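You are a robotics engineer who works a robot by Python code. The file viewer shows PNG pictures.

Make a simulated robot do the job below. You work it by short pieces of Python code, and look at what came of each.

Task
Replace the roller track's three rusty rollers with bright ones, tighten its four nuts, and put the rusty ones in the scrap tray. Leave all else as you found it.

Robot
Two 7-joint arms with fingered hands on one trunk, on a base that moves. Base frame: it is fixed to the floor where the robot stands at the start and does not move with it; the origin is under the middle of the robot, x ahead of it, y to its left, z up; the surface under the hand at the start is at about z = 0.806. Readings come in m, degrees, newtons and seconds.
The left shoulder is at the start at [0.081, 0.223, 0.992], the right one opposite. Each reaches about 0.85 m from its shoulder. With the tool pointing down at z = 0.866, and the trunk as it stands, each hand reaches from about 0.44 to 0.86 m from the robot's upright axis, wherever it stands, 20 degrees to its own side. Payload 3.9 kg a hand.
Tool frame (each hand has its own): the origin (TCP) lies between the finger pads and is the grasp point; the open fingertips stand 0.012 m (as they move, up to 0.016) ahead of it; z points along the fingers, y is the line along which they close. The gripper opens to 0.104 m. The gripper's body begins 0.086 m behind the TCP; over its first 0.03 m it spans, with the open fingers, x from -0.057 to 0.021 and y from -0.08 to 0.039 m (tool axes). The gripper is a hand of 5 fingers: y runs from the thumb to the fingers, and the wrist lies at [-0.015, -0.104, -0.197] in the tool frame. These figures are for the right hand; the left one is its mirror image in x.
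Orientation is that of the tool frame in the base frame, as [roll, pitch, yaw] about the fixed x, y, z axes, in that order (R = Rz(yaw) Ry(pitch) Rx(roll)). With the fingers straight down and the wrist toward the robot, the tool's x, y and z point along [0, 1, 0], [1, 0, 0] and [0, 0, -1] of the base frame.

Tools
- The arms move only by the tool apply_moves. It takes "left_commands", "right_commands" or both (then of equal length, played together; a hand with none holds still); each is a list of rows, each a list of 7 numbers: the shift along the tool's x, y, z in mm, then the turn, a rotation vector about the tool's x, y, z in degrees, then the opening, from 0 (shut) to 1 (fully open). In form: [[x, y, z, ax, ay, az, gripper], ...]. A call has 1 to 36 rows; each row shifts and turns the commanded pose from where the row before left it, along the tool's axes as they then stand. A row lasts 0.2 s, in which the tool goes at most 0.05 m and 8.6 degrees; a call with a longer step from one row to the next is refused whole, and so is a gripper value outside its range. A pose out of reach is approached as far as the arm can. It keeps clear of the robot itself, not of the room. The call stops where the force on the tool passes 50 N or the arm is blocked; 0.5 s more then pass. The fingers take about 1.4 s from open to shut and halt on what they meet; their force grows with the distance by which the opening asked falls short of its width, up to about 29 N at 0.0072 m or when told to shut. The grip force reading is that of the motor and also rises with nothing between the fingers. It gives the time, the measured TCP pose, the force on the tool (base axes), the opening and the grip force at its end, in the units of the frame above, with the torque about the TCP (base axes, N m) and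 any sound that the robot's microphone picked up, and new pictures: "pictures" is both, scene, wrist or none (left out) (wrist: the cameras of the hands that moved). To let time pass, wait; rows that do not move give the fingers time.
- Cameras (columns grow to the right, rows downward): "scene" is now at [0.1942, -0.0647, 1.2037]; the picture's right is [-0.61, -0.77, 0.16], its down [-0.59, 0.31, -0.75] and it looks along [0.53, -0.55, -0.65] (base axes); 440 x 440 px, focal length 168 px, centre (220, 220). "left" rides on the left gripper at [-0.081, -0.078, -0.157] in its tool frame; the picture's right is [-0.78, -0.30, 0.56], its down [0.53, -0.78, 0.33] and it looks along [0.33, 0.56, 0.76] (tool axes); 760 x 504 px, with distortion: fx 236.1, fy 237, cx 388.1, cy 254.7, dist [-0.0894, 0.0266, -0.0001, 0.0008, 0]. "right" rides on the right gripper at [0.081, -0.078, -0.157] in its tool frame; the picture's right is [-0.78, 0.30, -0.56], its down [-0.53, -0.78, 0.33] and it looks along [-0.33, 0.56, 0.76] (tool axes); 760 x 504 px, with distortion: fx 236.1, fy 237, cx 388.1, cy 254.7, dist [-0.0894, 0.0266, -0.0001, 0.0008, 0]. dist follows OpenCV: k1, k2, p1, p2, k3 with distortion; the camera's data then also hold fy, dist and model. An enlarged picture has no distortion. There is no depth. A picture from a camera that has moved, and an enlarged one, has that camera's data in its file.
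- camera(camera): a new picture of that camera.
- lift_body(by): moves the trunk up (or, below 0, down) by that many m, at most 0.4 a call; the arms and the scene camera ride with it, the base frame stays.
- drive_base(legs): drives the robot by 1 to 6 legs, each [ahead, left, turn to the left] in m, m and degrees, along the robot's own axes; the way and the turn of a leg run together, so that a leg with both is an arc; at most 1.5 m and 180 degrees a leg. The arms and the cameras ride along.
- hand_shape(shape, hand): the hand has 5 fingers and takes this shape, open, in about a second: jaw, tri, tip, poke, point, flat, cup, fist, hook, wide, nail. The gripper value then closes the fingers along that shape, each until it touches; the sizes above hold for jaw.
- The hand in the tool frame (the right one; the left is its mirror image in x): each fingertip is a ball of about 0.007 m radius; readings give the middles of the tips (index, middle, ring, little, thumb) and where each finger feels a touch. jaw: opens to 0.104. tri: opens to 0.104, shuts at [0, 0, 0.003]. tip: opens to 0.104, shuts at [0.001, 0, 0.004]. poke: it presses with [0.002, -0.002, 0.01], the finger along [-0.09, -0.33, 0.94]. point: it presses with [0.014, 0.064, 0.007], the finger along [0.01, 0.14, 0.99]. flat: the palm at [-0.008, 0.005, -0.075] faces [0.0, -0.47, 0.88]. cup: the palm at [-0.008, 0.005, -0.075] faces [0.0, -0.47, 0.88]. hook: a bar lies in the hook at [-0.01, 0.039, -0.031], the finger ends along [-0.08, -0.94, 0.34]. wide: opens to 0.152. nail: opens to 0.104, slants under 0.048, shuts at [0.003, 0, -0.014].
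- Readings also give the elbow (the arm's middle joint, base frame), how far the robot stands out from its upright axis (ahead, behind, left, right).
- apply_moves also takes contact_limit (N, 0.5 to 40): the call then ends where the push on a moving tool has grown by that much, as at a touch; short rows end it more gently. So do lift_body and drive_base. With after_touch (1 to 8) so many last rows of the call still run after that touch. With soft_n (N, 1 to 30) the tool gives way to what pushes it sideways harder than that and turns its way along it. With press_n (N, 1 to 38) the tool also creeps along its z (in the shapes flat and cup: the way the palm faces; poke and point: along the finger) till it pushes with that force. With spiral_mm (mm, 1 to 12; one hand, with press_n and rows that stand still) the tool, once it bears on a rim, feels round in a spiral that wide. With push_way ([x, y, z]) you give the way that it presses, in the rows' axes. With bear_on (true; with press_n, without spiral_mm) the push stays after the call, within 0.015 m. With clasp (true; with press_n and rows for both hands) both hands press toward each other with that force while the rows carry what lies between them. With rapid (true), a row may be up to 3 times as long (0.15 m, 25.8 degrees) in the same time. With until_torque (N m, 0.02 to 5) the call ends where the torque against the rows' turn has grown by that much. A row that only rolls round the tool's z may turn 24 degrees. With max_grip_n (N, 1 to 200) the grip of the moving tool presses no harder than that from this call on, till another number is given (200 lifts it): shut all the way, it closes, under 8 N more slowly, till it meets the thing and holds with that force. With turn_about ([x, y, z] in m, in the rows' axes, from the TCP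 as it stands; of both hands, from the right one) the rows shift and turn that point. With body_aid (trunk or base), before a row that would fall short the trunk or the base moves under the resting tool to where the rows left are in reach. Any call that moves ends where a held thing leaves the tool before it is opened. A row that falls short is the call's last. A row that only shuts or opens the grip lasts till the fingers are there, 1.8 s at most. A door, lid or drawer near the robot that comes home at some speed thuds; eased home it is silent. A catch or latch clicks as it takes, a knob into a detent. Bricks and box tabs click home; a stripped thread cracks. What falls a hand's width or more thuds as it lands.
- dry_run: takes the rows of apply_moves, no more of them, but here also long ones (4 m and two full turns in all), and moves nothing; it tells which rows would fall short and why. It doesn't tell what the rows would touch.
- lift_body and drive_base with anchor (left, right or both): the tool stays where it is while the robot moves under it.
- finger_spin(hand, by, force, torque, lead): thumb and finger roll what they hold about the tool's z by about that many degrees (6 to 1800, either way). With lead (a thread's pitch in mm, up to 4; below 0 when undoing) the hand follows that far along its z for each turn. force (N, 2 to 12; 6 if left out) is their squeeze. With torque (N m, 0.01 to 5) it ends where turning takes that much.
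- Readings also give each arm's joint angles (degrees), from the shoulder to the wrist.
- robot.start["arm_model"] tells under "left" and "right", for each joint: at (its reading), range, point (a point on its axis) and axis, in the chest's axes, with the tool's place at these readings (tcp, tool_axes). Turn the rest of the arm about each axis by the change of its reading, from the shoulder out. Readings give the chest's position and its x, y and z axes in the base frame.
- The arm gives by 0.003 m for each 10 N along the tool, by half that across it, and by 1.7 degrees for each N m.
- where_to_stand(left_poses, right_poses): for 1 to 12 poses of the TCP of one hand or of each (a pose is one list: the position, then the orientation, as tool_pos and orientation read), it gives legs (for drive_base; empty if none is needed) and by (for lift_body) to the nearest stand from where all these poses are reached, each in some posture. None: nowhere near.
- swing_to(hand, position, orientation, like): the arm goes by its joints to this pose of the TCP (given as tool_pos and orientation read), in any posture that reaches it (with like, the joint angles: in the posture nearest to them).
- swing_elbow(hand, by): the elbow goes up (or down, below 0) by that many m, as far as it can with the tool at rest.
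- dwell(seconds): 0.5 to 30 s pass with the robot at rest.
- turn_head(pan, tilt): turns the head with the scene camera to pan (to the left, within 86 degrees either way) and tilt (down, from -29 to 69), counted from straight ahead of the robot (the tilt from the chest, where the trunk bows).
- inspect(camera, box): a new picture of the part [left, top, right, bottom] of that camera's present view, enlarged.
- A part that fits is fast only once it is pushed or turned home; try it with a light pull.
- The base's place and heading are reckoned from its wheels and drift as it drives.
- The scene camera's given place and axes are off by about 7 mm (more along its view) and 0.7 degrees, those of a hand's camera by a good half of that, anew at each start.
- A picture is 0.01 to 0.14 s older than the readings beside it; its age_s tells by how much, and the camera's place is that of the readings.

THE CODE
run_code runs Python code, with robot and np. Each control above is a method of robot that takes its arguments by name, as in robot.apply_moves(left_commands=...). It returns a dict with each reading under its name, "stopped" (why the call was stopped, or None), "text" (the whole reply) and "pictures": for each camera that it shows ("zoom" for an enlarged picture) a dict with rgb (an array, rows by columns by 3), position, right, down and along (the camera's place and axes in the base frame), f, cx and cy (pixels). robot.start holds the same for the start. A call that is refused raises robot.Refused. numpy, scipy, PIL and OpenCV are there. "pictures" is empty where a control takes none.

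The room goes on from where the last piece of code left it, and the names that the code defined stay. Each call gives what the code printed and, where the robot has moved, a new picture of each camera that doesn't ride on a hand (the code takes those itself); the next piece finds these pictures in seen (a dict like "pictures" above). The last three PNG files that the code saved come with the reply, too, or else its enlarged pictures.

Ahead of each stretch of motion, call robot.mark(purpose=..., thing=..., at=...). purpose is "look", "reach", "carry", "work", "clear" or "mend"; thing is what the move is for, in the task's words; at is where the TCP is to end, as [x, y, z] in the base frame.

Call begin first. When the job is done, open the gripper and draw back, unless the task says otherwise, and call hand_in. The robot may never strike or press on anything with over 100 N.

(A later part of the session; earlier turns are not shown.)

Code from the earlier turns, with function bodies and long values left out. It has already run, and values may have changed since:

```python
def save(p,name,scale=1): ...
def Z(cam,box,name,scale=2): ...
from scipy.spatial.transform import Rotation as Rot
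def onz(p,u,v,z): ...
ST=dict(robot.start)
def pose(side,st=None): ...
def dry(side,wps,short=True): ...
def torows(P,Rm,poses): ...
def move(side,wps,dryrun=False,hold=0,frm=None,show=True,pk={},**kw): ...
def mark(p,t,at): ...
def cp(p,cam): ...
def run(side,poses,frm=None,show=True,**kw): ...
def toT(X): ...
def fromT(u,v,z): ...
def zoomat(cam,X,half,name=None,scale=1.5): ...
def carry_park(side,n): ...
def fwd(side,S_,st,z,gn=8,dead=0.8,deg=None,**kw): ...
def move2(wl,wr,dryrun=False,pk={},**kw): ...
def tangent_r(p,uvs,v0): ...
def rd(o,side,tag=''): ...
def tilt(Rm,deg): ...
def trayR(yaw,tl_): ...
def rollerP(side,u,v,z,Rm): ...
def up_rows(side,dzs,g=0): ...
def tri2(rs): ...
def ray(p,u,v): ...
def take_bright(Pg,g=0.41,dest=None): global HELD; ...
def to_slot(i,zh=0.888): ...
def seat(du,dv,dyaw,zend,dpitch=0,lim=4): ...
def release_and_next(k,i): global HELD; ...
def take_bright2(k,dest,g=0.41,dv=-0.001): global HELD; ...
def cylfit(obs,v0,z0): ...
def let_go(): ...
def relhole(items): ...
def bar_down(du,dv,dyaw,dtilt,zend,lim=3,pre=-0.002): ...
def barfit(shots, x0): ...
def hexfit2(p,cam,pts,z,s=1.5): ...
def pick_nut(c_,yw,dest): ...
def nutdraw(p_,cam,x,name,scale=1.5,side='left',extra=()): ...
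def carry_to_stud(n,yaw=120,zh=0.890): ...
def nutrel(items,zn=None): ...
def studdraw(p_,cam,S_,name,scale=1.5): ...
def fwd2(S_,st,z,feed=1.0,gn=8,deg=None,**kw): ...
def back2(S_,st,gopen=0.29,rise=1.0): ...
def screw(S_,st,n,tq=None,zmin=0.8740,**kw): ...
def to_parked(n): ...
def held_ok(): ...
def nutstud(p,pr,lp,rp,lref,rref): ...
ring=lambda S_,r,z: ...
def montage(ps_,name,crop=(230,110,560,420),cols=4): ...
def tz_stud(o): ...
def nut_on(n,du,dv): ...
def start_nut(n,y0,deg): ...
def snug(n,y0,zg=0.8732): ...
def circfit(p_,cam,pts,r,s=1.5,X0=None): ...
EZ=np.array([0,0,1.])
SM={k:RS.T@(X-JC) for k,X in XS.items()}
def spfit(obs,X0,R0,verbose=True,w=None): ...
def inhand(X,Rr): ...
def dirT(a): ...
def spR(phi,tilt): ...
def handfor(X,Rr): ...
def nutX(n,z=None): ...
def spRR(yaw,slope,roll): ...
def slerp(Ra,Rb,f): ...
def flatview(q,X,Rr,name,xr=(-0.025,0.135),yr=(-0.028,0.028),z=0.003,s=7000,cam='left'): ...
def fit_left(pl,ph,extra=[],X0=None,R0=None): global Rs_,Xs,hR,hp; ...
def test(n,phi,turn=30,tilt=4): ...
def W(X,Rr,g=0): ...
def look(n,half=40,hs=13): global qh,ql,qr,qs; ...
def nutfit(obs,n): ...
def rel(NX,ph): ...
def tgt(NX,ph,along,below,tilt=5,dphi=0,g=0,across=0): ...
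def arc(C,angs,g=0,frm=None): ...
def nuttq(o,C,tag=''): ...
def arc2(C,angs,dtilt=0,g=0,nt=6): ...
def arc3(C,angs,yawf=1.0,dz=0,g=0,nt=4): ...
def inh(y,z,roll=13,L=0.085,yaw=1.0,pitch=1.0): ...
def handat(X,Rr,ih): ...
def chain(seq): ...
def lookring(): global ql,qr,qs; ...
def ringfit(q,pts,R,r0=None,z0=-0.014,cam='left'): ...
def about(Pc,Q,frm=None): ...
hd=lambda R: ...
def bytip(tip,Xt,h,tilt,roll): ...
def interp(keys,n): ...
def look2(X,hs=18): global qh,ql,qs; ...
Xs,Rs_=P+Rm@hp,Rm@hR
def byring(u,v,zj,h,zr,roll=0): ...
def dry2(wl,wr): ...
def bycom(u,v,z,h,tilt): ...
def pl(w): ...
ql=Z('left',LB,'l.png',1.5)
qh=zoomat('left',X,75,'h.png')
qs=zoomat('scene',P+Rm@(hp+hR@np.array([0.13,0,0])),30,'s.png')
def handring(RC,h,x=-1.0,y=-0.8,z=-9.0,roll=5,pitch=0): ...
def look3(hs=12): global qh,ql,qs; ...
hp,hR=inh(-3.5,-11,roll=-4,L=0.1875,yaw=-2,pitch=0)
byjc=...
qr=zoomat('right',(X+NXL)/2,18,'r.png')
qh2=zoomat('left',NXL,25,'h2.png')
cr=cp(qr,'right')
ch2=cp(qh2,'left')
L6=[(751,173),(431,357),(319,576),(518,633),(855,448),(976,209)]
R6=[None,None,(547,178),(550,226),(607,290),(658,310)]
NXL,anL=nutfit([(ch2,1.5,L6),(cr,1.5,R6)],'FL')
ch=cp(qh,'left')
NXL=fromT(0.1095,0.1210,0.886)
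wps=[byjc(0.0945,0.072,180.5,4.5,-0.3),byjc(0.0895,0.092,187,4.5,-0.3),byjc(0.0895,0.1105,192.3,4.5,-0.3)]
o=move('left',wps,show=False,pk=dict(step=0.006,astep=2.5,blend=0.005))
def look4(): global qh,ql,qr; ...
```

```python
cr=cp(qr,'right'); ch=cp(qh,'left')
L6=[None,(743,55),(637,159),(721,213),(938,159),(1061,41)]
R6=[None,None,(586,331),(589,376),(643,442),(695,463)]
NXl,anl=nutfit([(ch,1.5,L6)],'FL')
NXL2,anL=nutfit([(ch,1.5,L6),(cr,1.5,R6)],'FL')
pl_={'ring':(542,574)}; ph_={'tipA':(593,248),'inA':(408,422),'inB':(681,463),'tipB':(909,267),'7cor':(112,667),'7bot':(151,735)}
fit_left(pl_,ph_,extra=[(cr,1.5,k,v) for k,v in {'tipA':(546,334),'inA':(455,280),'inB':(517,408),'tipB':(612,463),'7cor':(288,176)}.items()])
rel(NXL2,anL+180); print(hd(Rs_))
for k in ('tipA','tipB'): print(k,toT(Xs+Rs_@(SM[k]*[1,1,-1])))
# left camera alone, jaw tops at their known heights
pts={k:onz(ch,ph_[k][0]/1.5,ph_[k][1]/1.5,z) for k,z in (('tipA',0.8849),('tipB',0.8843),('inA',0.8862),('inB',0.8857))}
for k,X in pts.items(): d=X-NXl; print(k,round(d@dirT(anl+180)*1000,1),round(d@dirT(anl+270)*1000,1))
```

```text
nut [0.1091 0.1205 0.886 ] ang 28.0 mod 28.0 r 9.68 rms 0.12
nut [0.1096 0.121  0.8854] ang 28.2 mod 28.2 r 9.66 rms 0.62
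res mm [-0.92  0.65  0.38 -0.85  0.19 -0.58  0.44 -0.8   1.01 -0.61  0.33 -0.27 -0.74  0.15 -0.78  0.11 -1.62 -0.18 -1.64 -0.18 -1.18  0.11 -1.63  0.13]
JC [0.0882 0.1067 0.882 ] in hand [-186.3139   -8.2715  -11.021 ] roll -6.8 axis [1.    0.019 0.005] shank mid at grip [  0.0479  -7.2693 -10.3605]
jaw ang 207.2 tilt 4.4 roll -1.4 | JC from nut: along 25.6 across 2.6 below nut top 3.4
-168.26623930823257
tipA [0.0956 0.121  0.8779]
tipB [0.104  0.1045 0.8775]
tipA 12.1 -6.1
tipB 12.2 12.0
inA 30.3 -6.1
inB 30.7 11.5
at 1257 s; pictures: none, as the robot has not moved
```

```python
PHL=208.0; NXL=NXL2.copy()
def tg2(a,c,dr,dphi=0):
    Rr=Rot.from_rotvec(dirT(PHL)*np.radians(dr)).as_matrix()@spR(PHL+dphi,4.4)
    return W(NXL+dirT(PHL)*a/1000+dirT(PHL+90)*c/1000-[0,0,0.0034],Rr)
poses=[tg2(*k) for k in [(25,1.5,-1.8,-0.4),(23.5,0,-2.1,0),(21.5,-0.8,-2.1,0.2),(19,-0.8,-1.8,0.2),(16,-0.6,-1.2,0.1),(12.5,-0.4,-0.8,0),(9,-0.3,-0.5,0),(6,-0.3,-0.5,0),(3,-0.3,-0.5,0),(1,-0.3,-0.5,0),(-0.5,-0.3,-0.5,0),(-1.5,-0.3,-0.5,0)]]
mark('work','far-left nut',poses[-1][0])
o=run('left',poses,show=False,contact_limit=4); rd(o,'left'); print(toT(poses[-1][0]))
look4()
```

```text
t 1259.8 T [-0.0747  0.0865  0.8867] rpy [173.7, -4.5, -173.9] F [-3.0, -0.6, -0.1] Tq [0.01, -0.06, -0.07] w 0.0165 gf 9.0 
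    tips [[-2.3, 13.3, -13.1], [9.2, -3.1, -59.0], [-1.7, -21.5, -13.9]] touch [[-0.0023, 0.0091, -0.0117], None, None, None, [-0.0021, -0.0169, -0.0132]]  {}
[-0.0727  0.087   0.8868]
at 1260 s; pictures: scene, l.png, h.png, r.png
```

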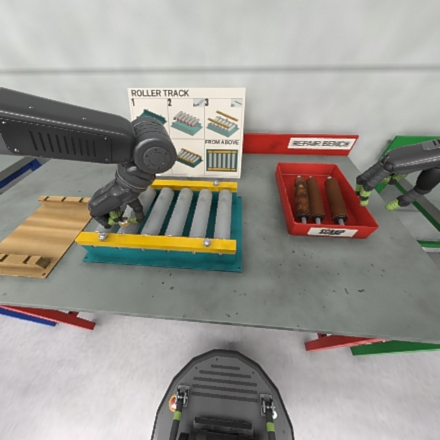

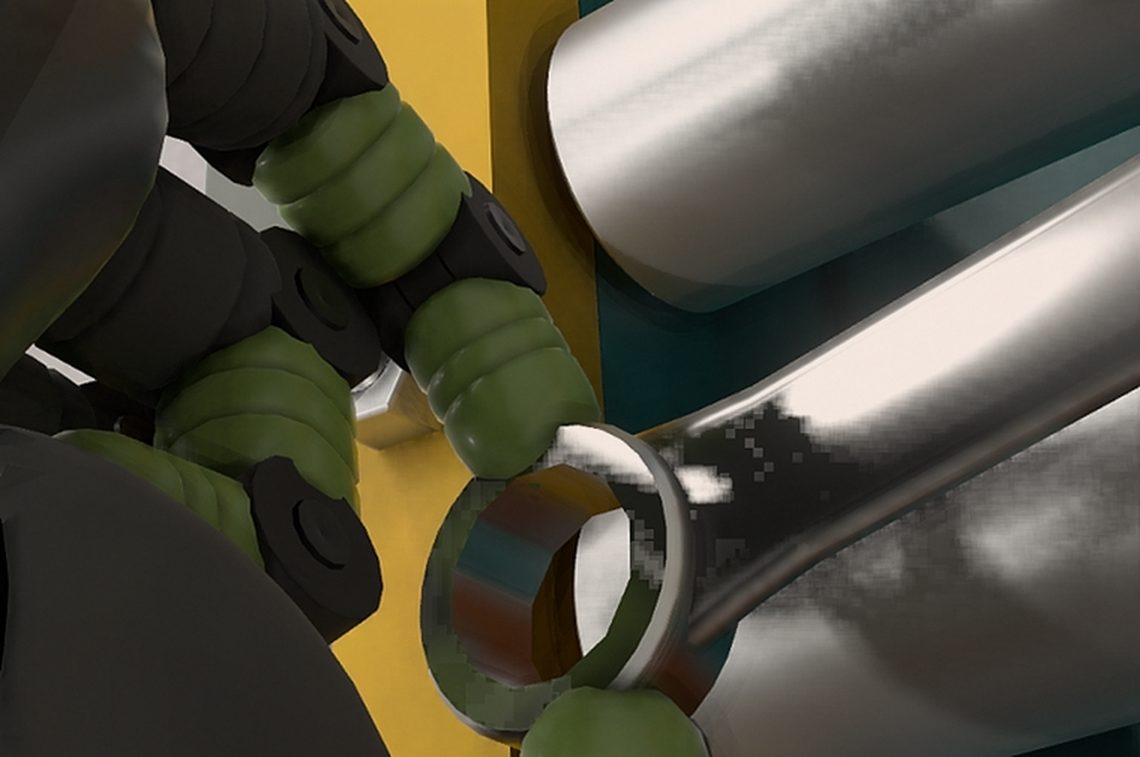

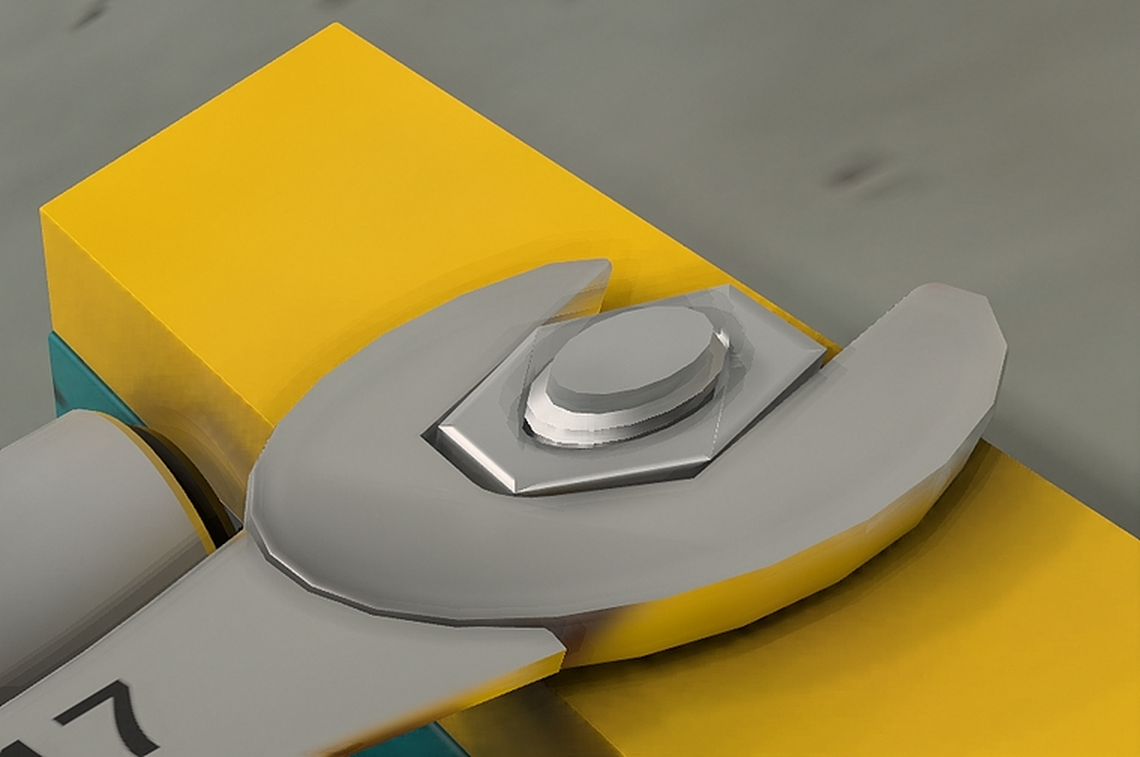

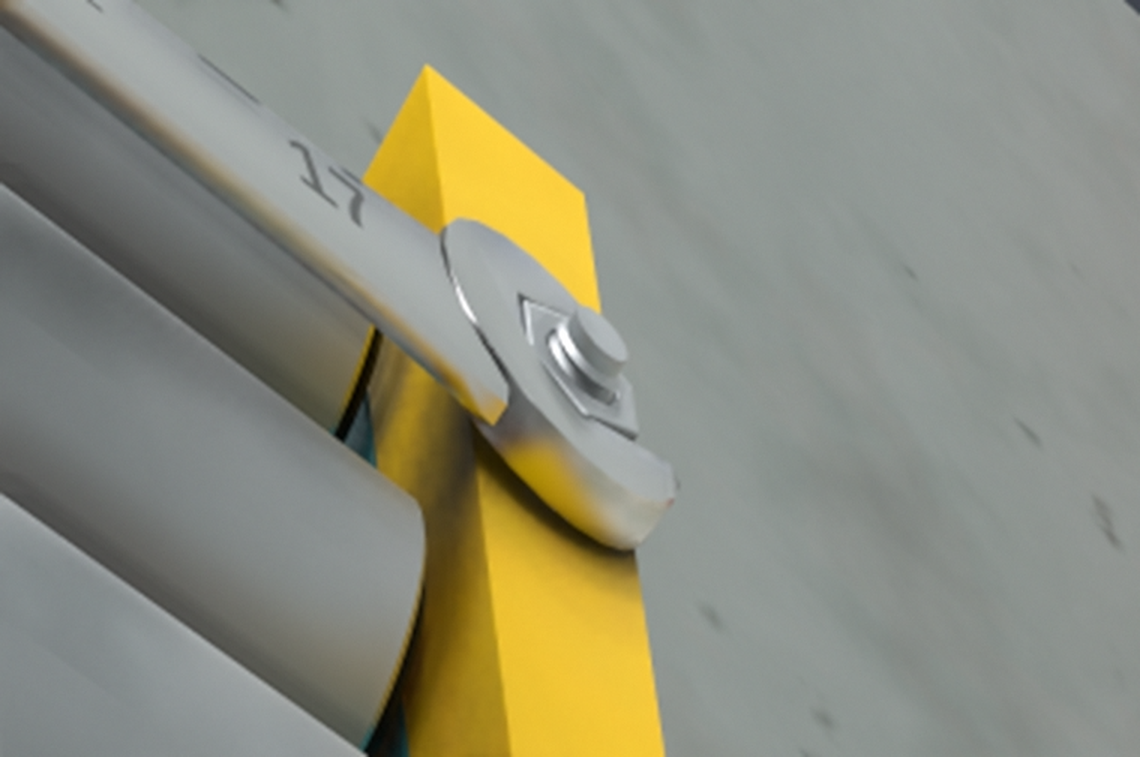

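```python
C=fromT(0.1093,0.1208,0.882)
P,Rm=pose('left'); r=P-C; r[2]=0; r/=np.linalg.norm(r); ax=np.cross(r,EZ)
angs=[0.8,2.5,5.5,10,15,20,25,30,35,40,45,50,55,60,65,69.5,73.5,76.5,78.5,79.6,80]
poses=[]
for i,a in enumerate(angs):
    f=min(1,(i+1)/4)
    Q=Rot.from_euler('z',-a,degrees=True).as_matrix()@Rot.from_rotvec(-ax*np.radians(1.2*f)).as_matrix()
    poses.append((C+Q@(P-C),Q@Rm,0))
poses+=[poses[-1]]*2
print(robot.dry_run(left_commands=torows(P,Rm,poses))['text'].split('\n')[0])
mark('work','far-left nut',poses[-1][0])
o=run('left',poses,show=False); rd(o,'left'); nuttq(o,C)
def look5():
    global ql,qh,qs
    ql=Z('left',[320,235,450,321],'l.png',1.5); qh=Z('left',[570,75,750,194],'h.png',1.5); qs=zoomat('scene',C,11,'s.png')
look5()
```

```text
every row is in reach
 t 1264.4 T [0.0408 0.2989 0.8805] rpy [173.8, -3.2, 106.4] F [-10.16, 1.48, 0.15] Tq [-0.05, -0.11, -0.1] w 0.0164 gf 9.0 
    tips [[-3.3, 12.0, -12.4], [9.2, -3.1, -59.0], [-2.3, -21.0, -14.1]] touch [[-0.0015, 0.0087, -0.0118], None, None, None, [-0.0019, -0.0173, -0.014]]  {}
 hand angle 111.0 yaw 114.1 torque about nut 1.72 radial F 3.8 Fz 0.15
at 1264 s; pictures: scene, l.png, h.png, s.png
```

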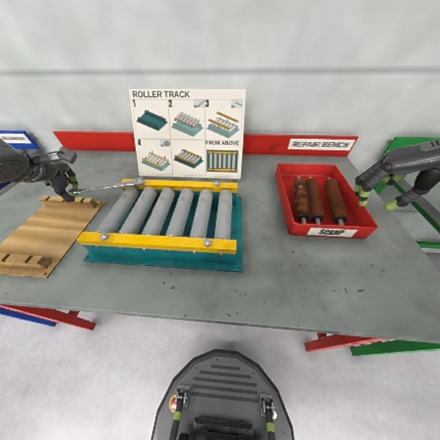

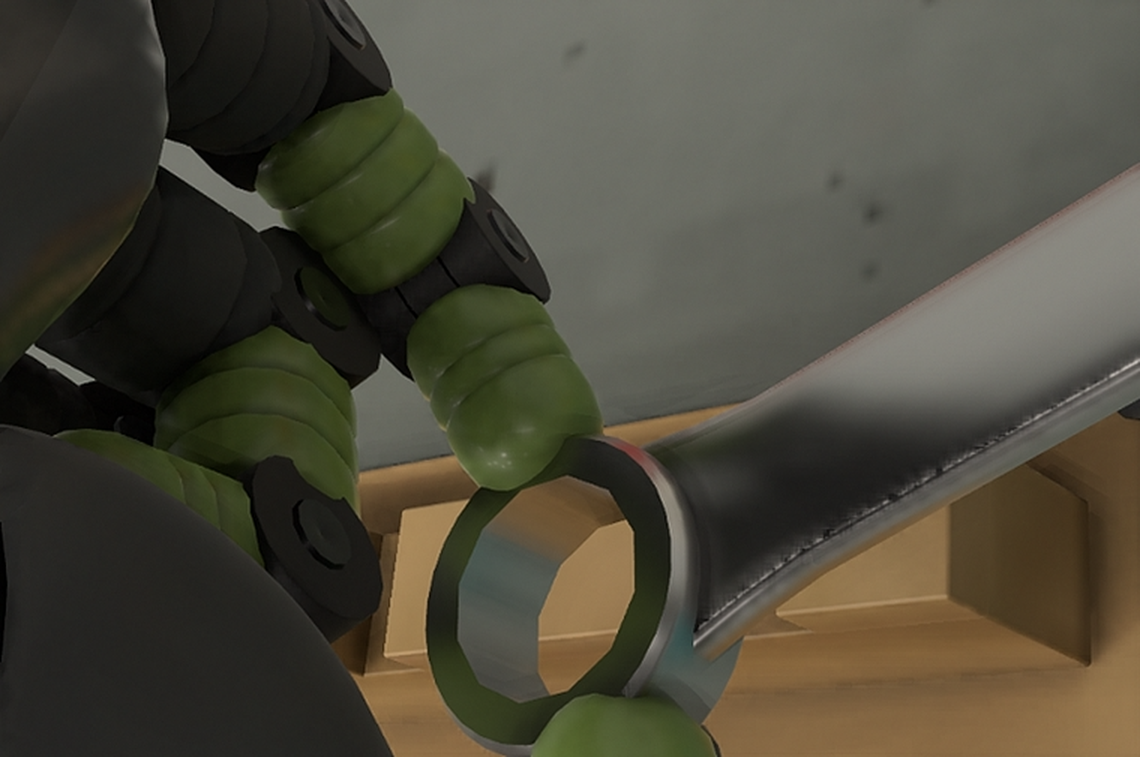

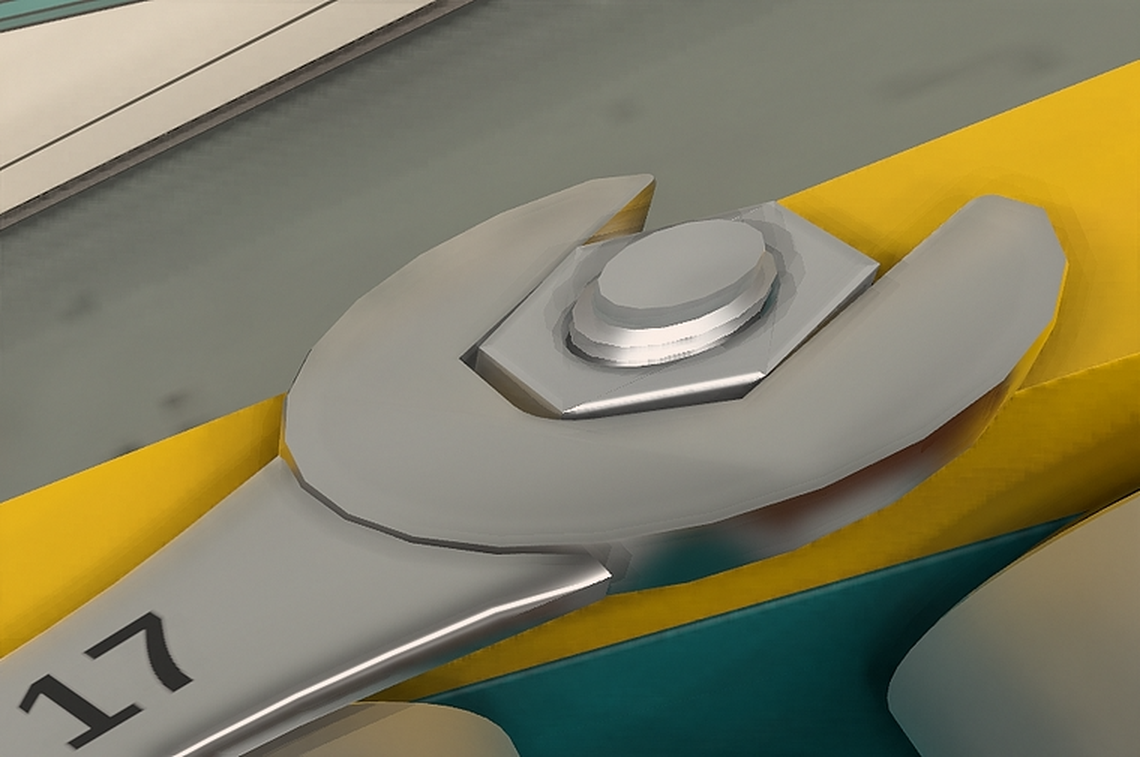

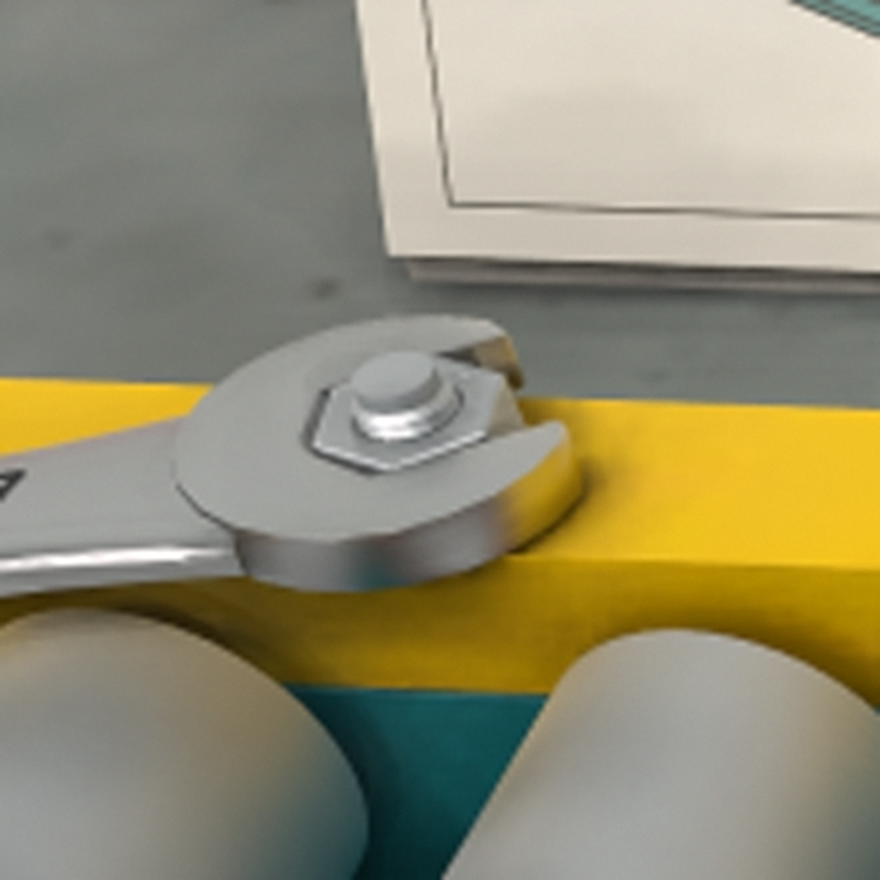

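```python
poses=arc(C,[1,3,6.5,10.5,14,16.3,17.5,18]); poses+= [poses[-1]]*2
print(robot.dry_run(left_commands=torows(*pose('left'),poses))['text'].split('\n')[0])
mark('work','far-left nut',poses[-1][0])
o=run('left',poses,show=False); rd(o,'left'); nuttq(o,C)
look5()
```

```text
every row is in reach
 t 1266.5 T [0.0983 0.3119 0.8806] rpy [174.2, -3.2, 88.0] F [-12.46, 2.78, -0.58] Tq [0.02, -0.1, -0.1] w 0.0162 gf 9.4 
    tips [[-3.3, 12.0, -12.4], [9.2, -3.1, -59.0], [-2.3, -21.0, -14.1]] touch [[-0.002, 0.0071, -0.012], None, None, None, [-0.0019, -0.0171, -0.0133]]  {}
 hand angle 93.3 yaw 95.7 torque about nut 2.32 radial F 1.8 Fz -0.58
at 1267 s; pictures: scene, l.png, h.png, s.png
```

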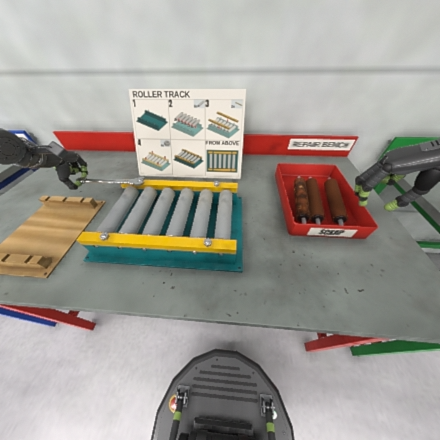

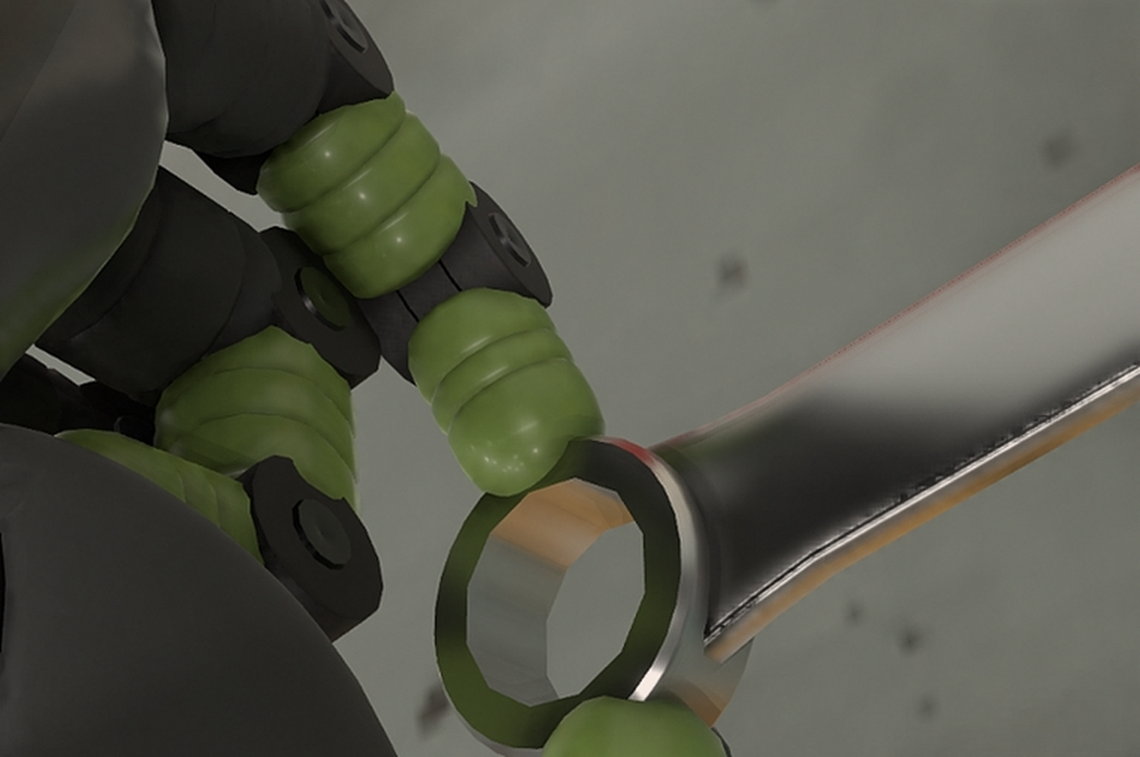

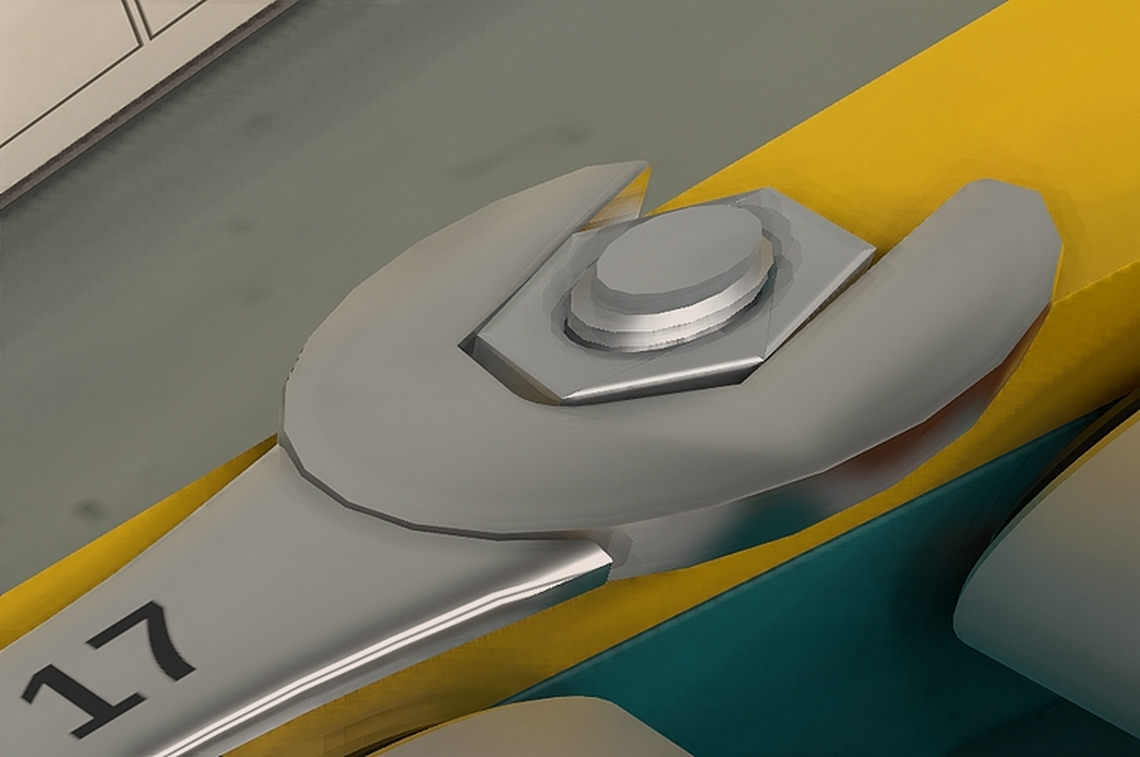

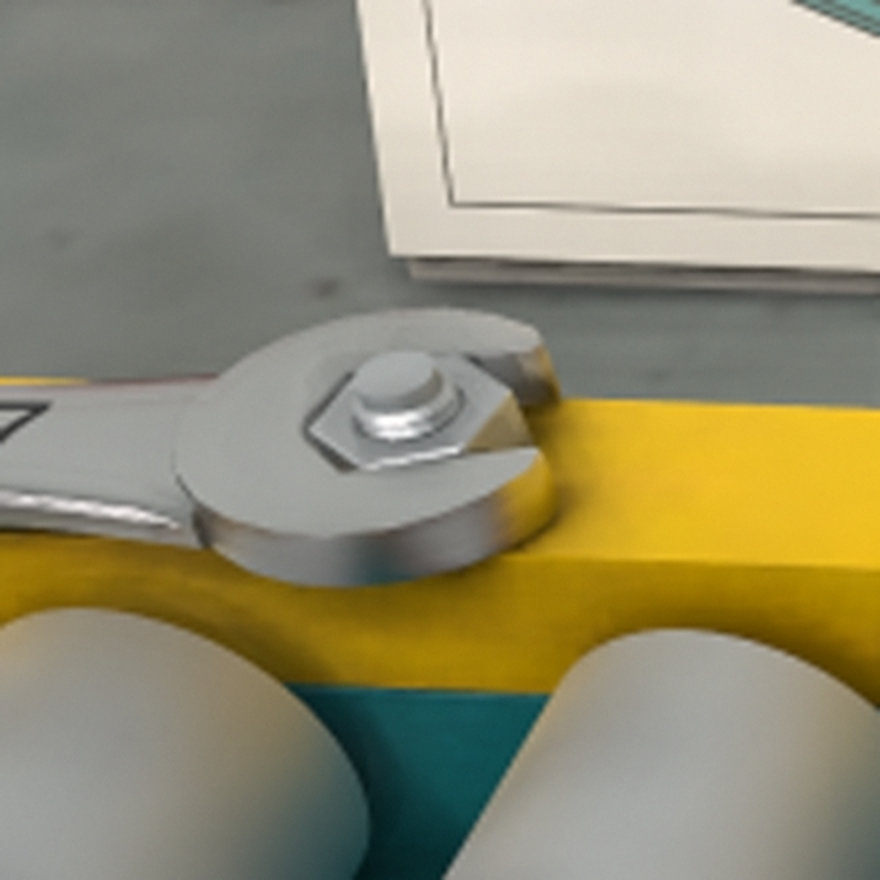

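```python
q=Z('scene',[125,85,250,182],'sign.png',2.4); q=Z('scene',[130,135,175,180],'sign4.png',2); q=Z('scene',[70,170,250,275],'tr.png',2.4)
```

```text
at 1267 s; pictures: sign.png, sign4.png, tr.png
```

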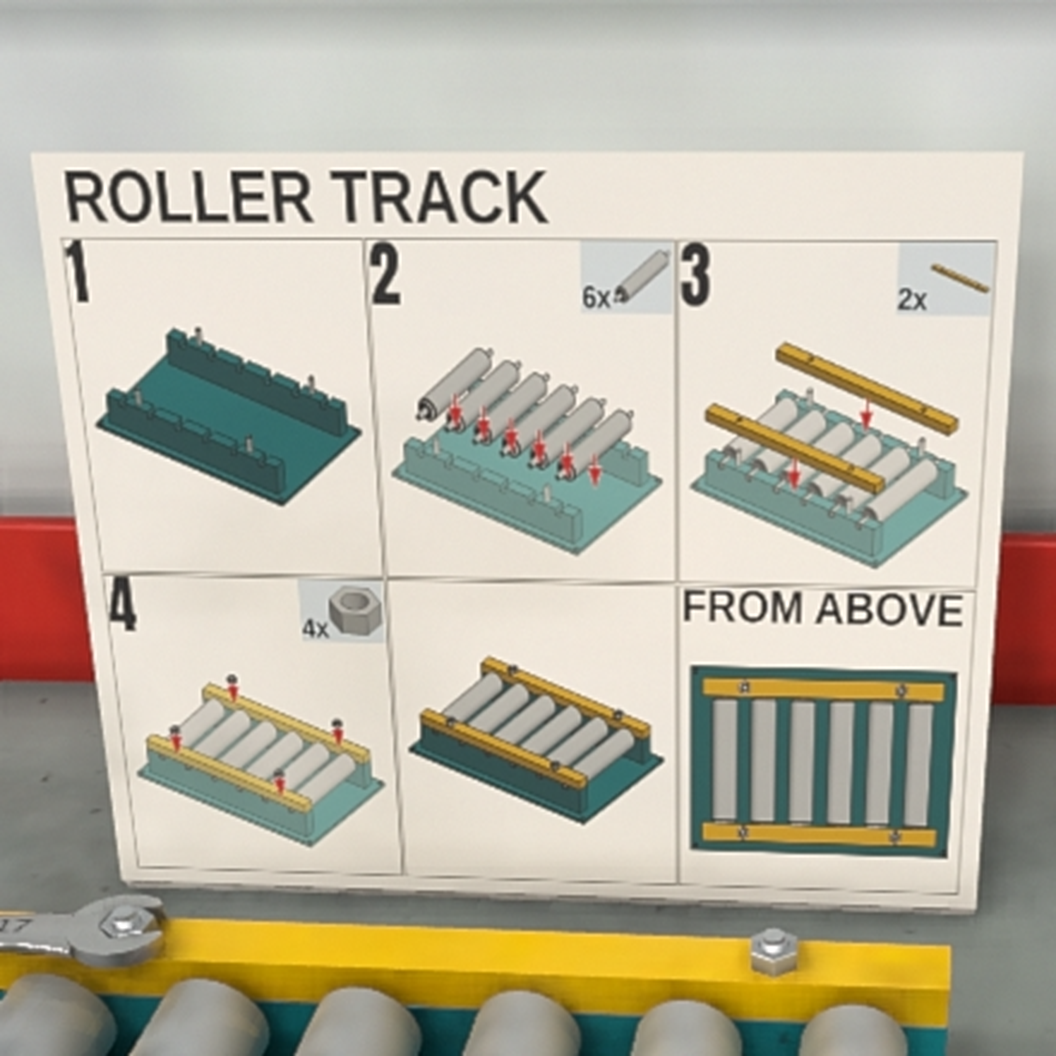

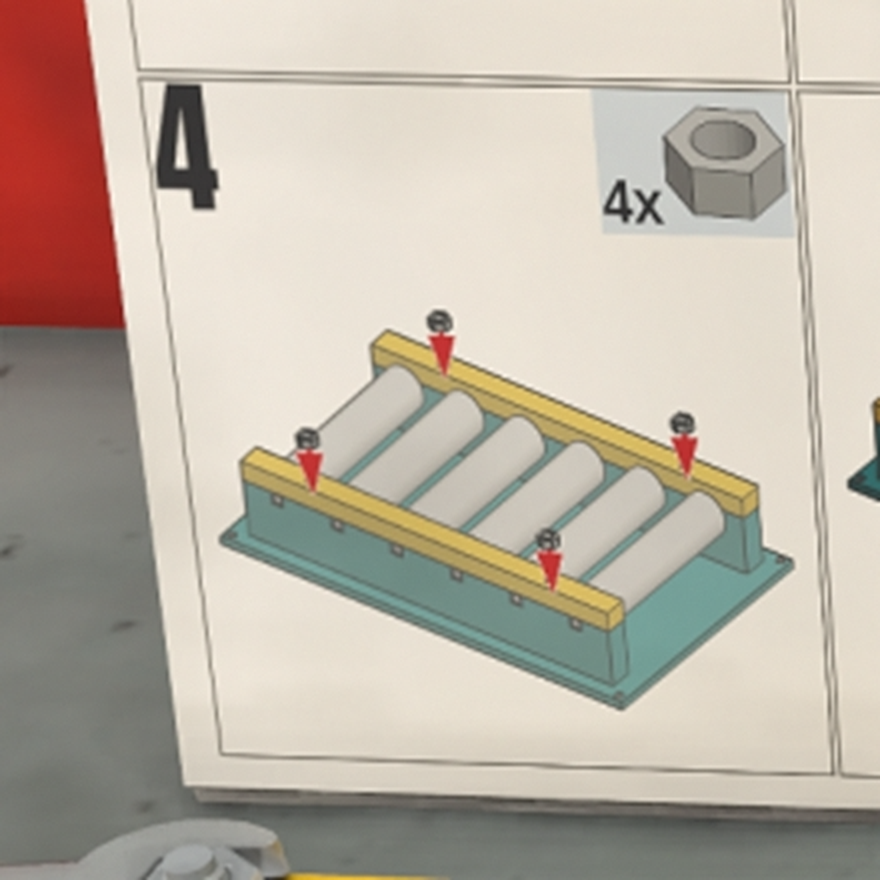

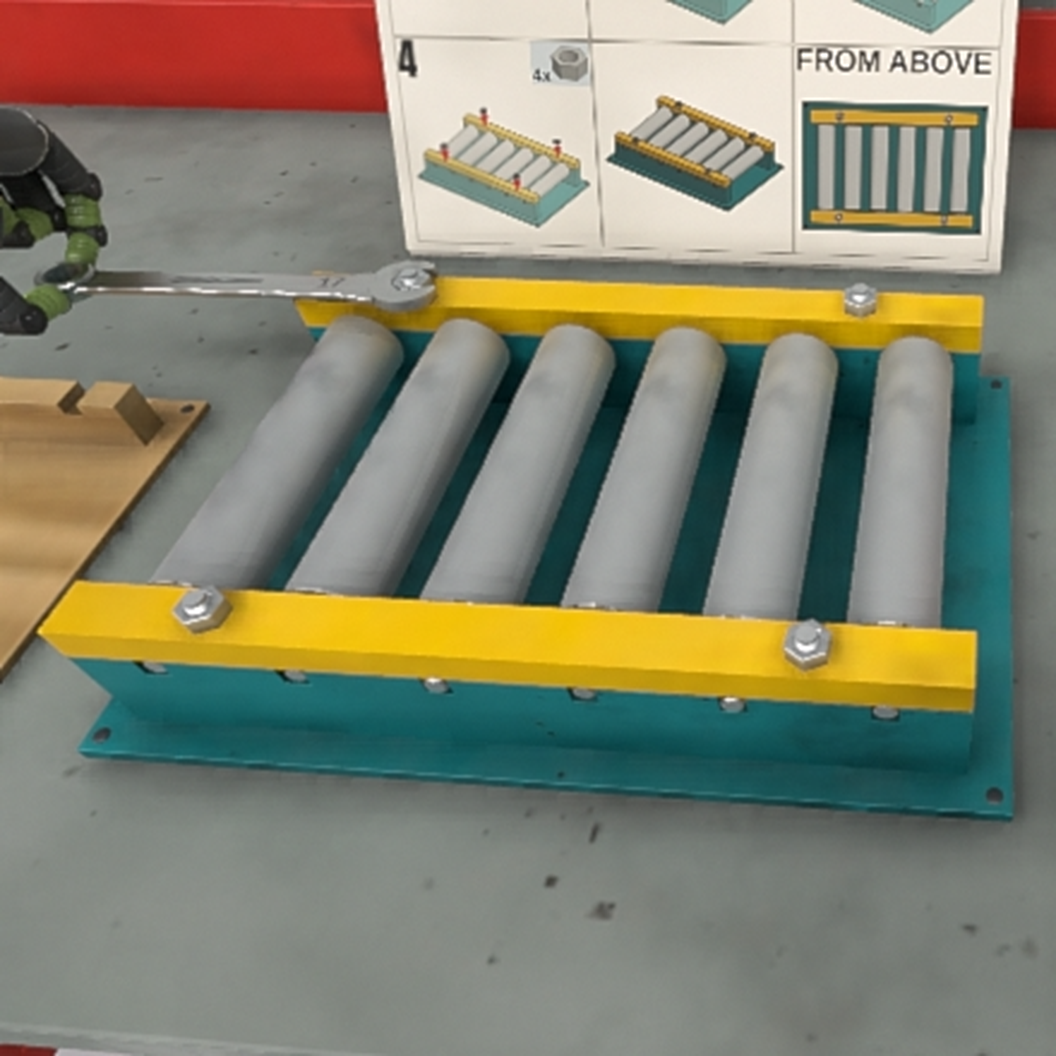

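```python
poses=arc(C,[-1.2,-2.8,-4.2,-4.9]); poses+=[poses[-1]]*2
mark('clear','spanner',poses[-1][0])
o=run('left',poses,show=False); rd(o,'left'); nuttq(o,C)
look5()
```

```text
t 1267.8 T [0.0861 0.311  0.8784] rpy [173.9, -3.0, 93.1] F [-0.47, 3.77, -0.8] Tq [-0.02, 0.0, -0.11] w 0.0166 gf 9.1 
    tips [[-2.8, 13.0, -12.9], [9.2, -3.1, -59.0], [-1.5, -22.2, -14.2]] touch [[-0.0012, 0.0084, -0.0114], None, None, None, [-0.0018, -0.0154, -0.0122]]  {}
 hand angle 97.0 yaw 100.8 torque about nut -0.01 radial F 3.8 Fz -0.8
at 1268 s; pictures: scene, l.png, h.png, s.png
```

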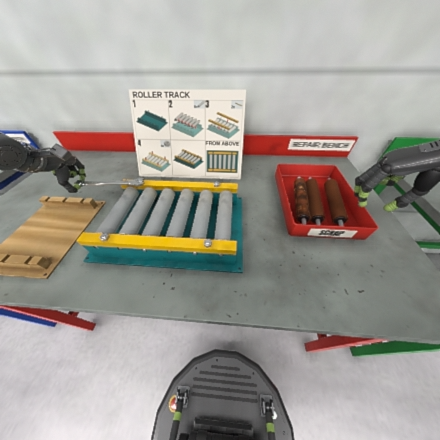

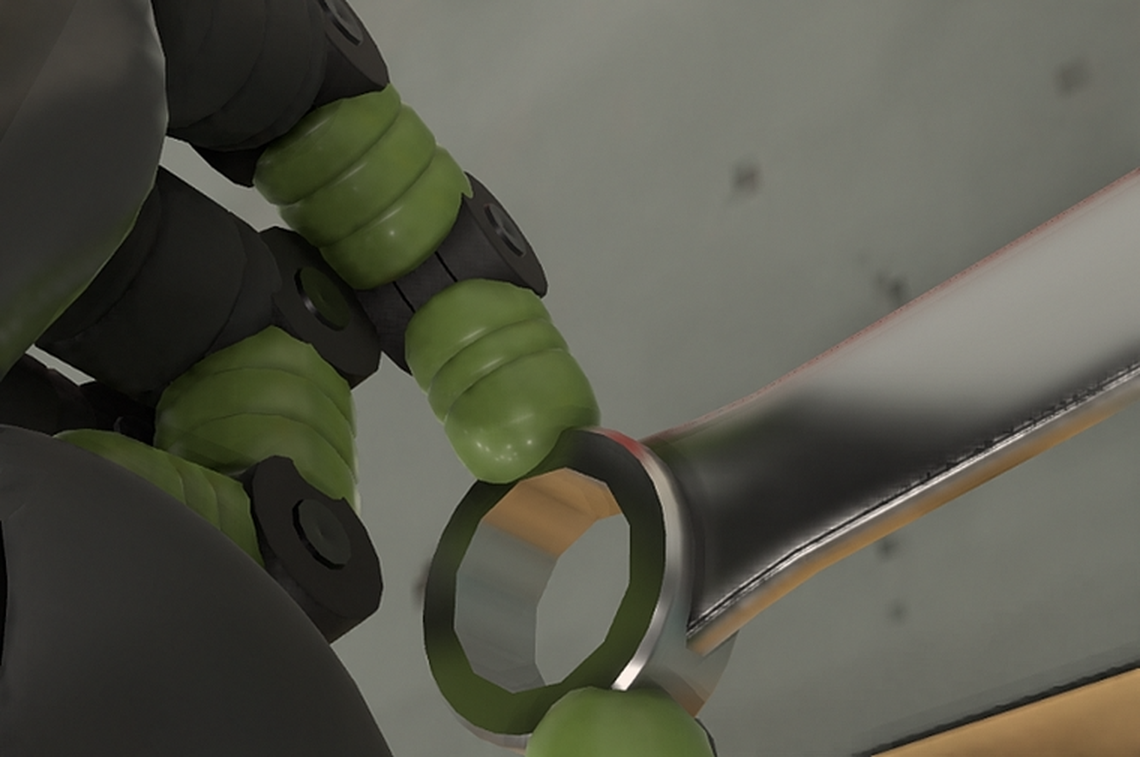

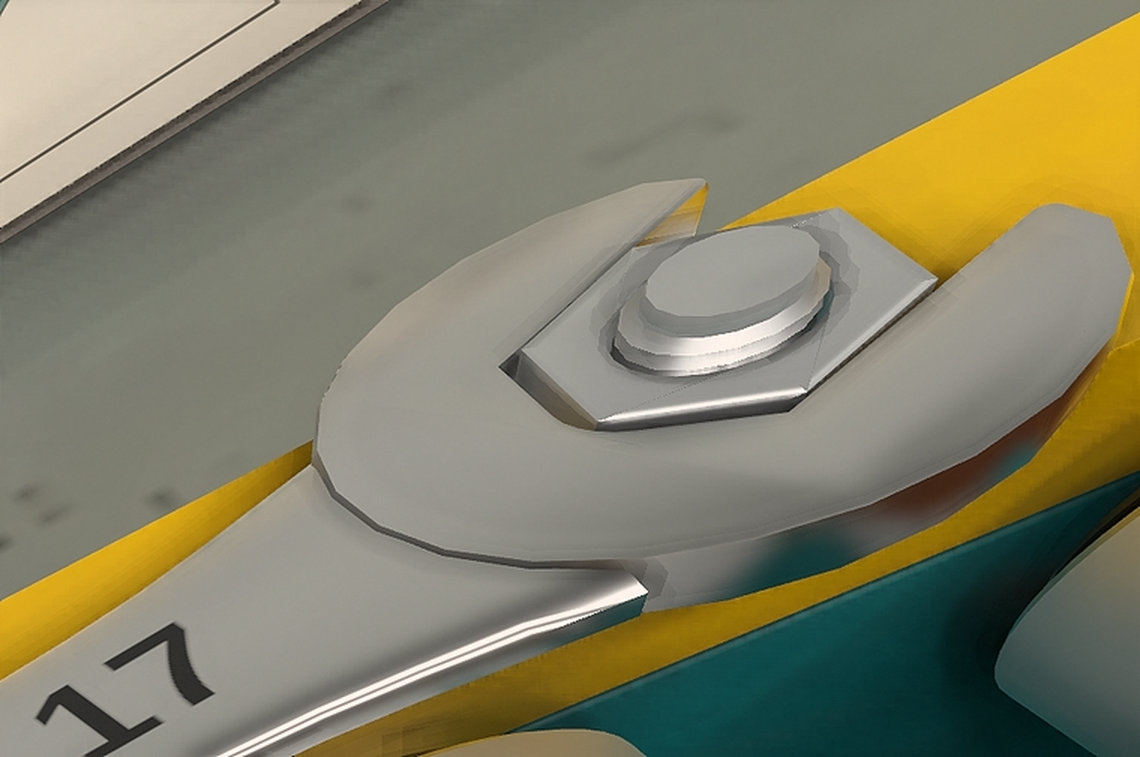

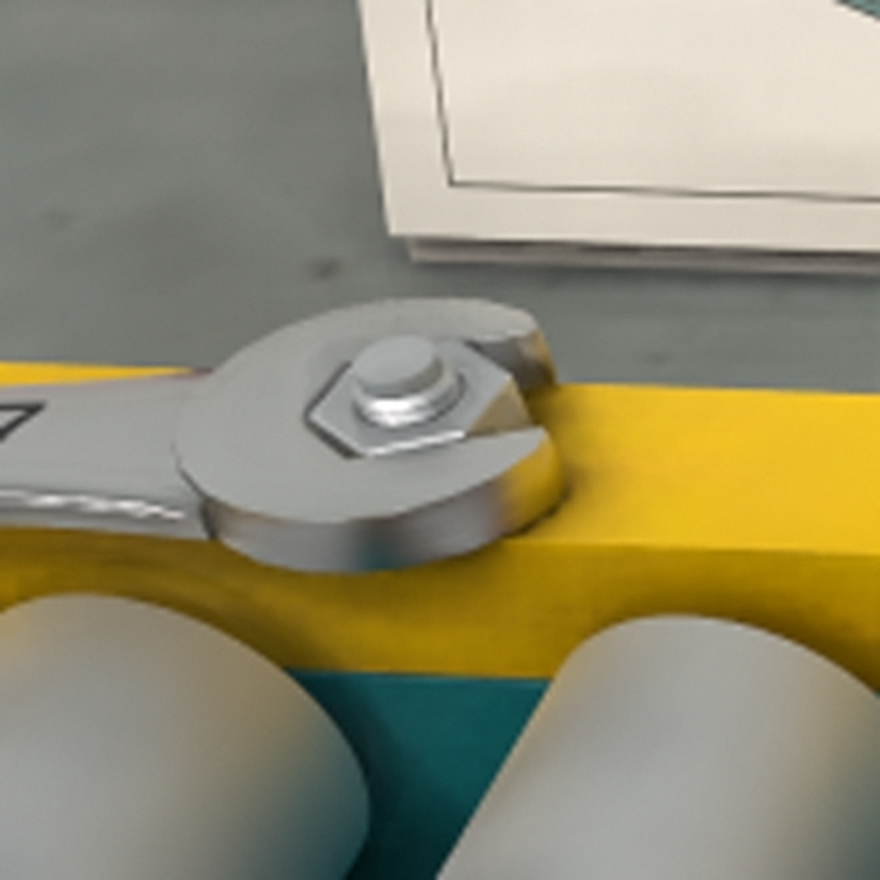

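```python
cs=cp(qs,'scene'); ch=cp(qh,'left')
L6=[(636,247),(521,351),(600,422),(807,392),(939,279),(838,208)]
NX2,an2=nutfit([(ch,1.5,L6)],'FL')
fit_left({'ring':(543,579)},{'tipA':(706,183),'inA':(499,367),'tipB':(1052,205),'7cor':(178,622),'7bot':(215,694),'1top':(59,684)},
 extra=[(cs,2,k,v) for k,v in {'tipA':(530,333),'inA':(350,362),'inB':(350,457),'tipB':(541,426),'7cor':(44,404)}.items()])
rel(NX2,an2+60 if an2%360<90 else an2); print(hd(Rs_),'roll',np.degrees(np.arcsin(Rs_[2,1])))
HR=fromT(0.1576,0.370,0.805); HRr=spRR(181.5,0.6,0); HX=HR-HRr@np.array([0.1865,0.0025,0]); print('home JC',toT(HX))
S=[handat(HX+[0,0,dz],HRr,inh(-1.2,-9,roll=rl,L=0.0845)) for dz in (0,0.1) for rl in (0,12)]
print(robot.where_to_stand(left_poses=[pl(w) for w in S])['text'])
hb=np.radians(ST['robot x, y, heading'][2]); AH=np.array([np.cos(hb),np.sin(hb),0]); LF=np.array([-np.sin(hb),np.cos(hb),0])
print('base',toT(np.r_[ST['robot x, y, heading'][:2],0]),[ (k,ST[k]) for k in ('stands out',)])
```

```text
nut [0.1091 0.1251 0.886 ] ang 354.1 mod 54.1 r 9.6 rms 0.14
res mm [-1.04  0.6  -0.04 -0.64 -0.17 -0.43  0.33 -1.1  -0.35 -0.13 -1.38  0.14  0.01  0.67  0.87  0.42 -0.66  0.74 -0.24  0.65  0.12  0.78  0.72  0.72]
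JC [0.1101 0.125  0.8806] in hand [-186.8196  -10.0664  -13.1356] roll -9.1 axis [0.998 0.049 0.026] shank mid at grip [ 0.1314 -3.3646 -8.5978]
jaw ang 113.3 tilt 2.6 roll 2.6 | JC from nut: along 1.0 across 0.0 below nut top 5.4
97.88247685752825 roll 3.191184325998643
home JC [0.344  0.3774 0.803 ]
legs: [[0.15, 0.225, 0.0], [0.0, 0.0, -15.0]]
by: 0.0
base [-0.5206 -0.1813  0.    ] [('stands out', [0.661, 0.438, 0.594, 0.59])]
at 1268 s; pictures: scene
```

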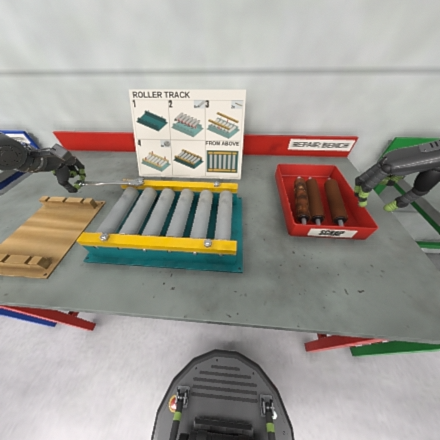

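```python
P,Rm=pose('left')
poses=[]
for d,b in ((1.5,0.3),(4,0.4),(7.5,0.4),(11.5,0.4),(16,0.4),(20,0.4),(22.5,0.4),(23.5,0.4)):
    a,r=about(NX2,Rot.from_euler('z',b,degrees=True).as_matrix()); poses.append((a+dirT(114)*d/1000,r,0))
mark('carry','spanner',poses[-1][0])
o=run('left',poses,show=False,contact_limit=6.5); rd(o,'left')
C=NX2+dirT(114)*0.012; look5()
keys=[byring(0.086,0.153,0.879,98,0.888,1.5),byring(0.068,0.146,0.878,97,0.886,0.5),byring(0.052,0.115,0.877,96,0.885),byring(0.03,0.05,0.878,94,0.885),byring(0.018,-0.023,0.8785,92,0.8855)]
print([toT(k[0]) for k in keys]); print(dry('left',[k[:2] for k in keys]).split('\n')[0])
```

```text
t 1270.4 T [0.0769 0.3297 0.8798] rpy [173.9, -3.0, 93.5] F [0.1, 0.2, -0.8] Tq [-0.03, 0.02, -0.02] w 0.0166 gf 8.8 
    tips [[-3.6, 14.1, -13.0], [9.2, -3.1, -59.0], [-1.8, -21.0, -14.0]] touch [[-0.0032, 0.009, -0.0124], None, None, None, [-0.0026, -0.0156, -0.0129]]  {}
[array([0.0619, 0.339 , 0.88  ]), array([0.0472, 0.3324, 0.8781]), array([0.0346, 0.3017, 0.8771]), array([0.0191, 0.2372, 0.8771]), array([0.0136, 0.1645, 0.8776])]
every row is in reach
at 1270 s; pictures: scene, l.png, h.png, s.png
```

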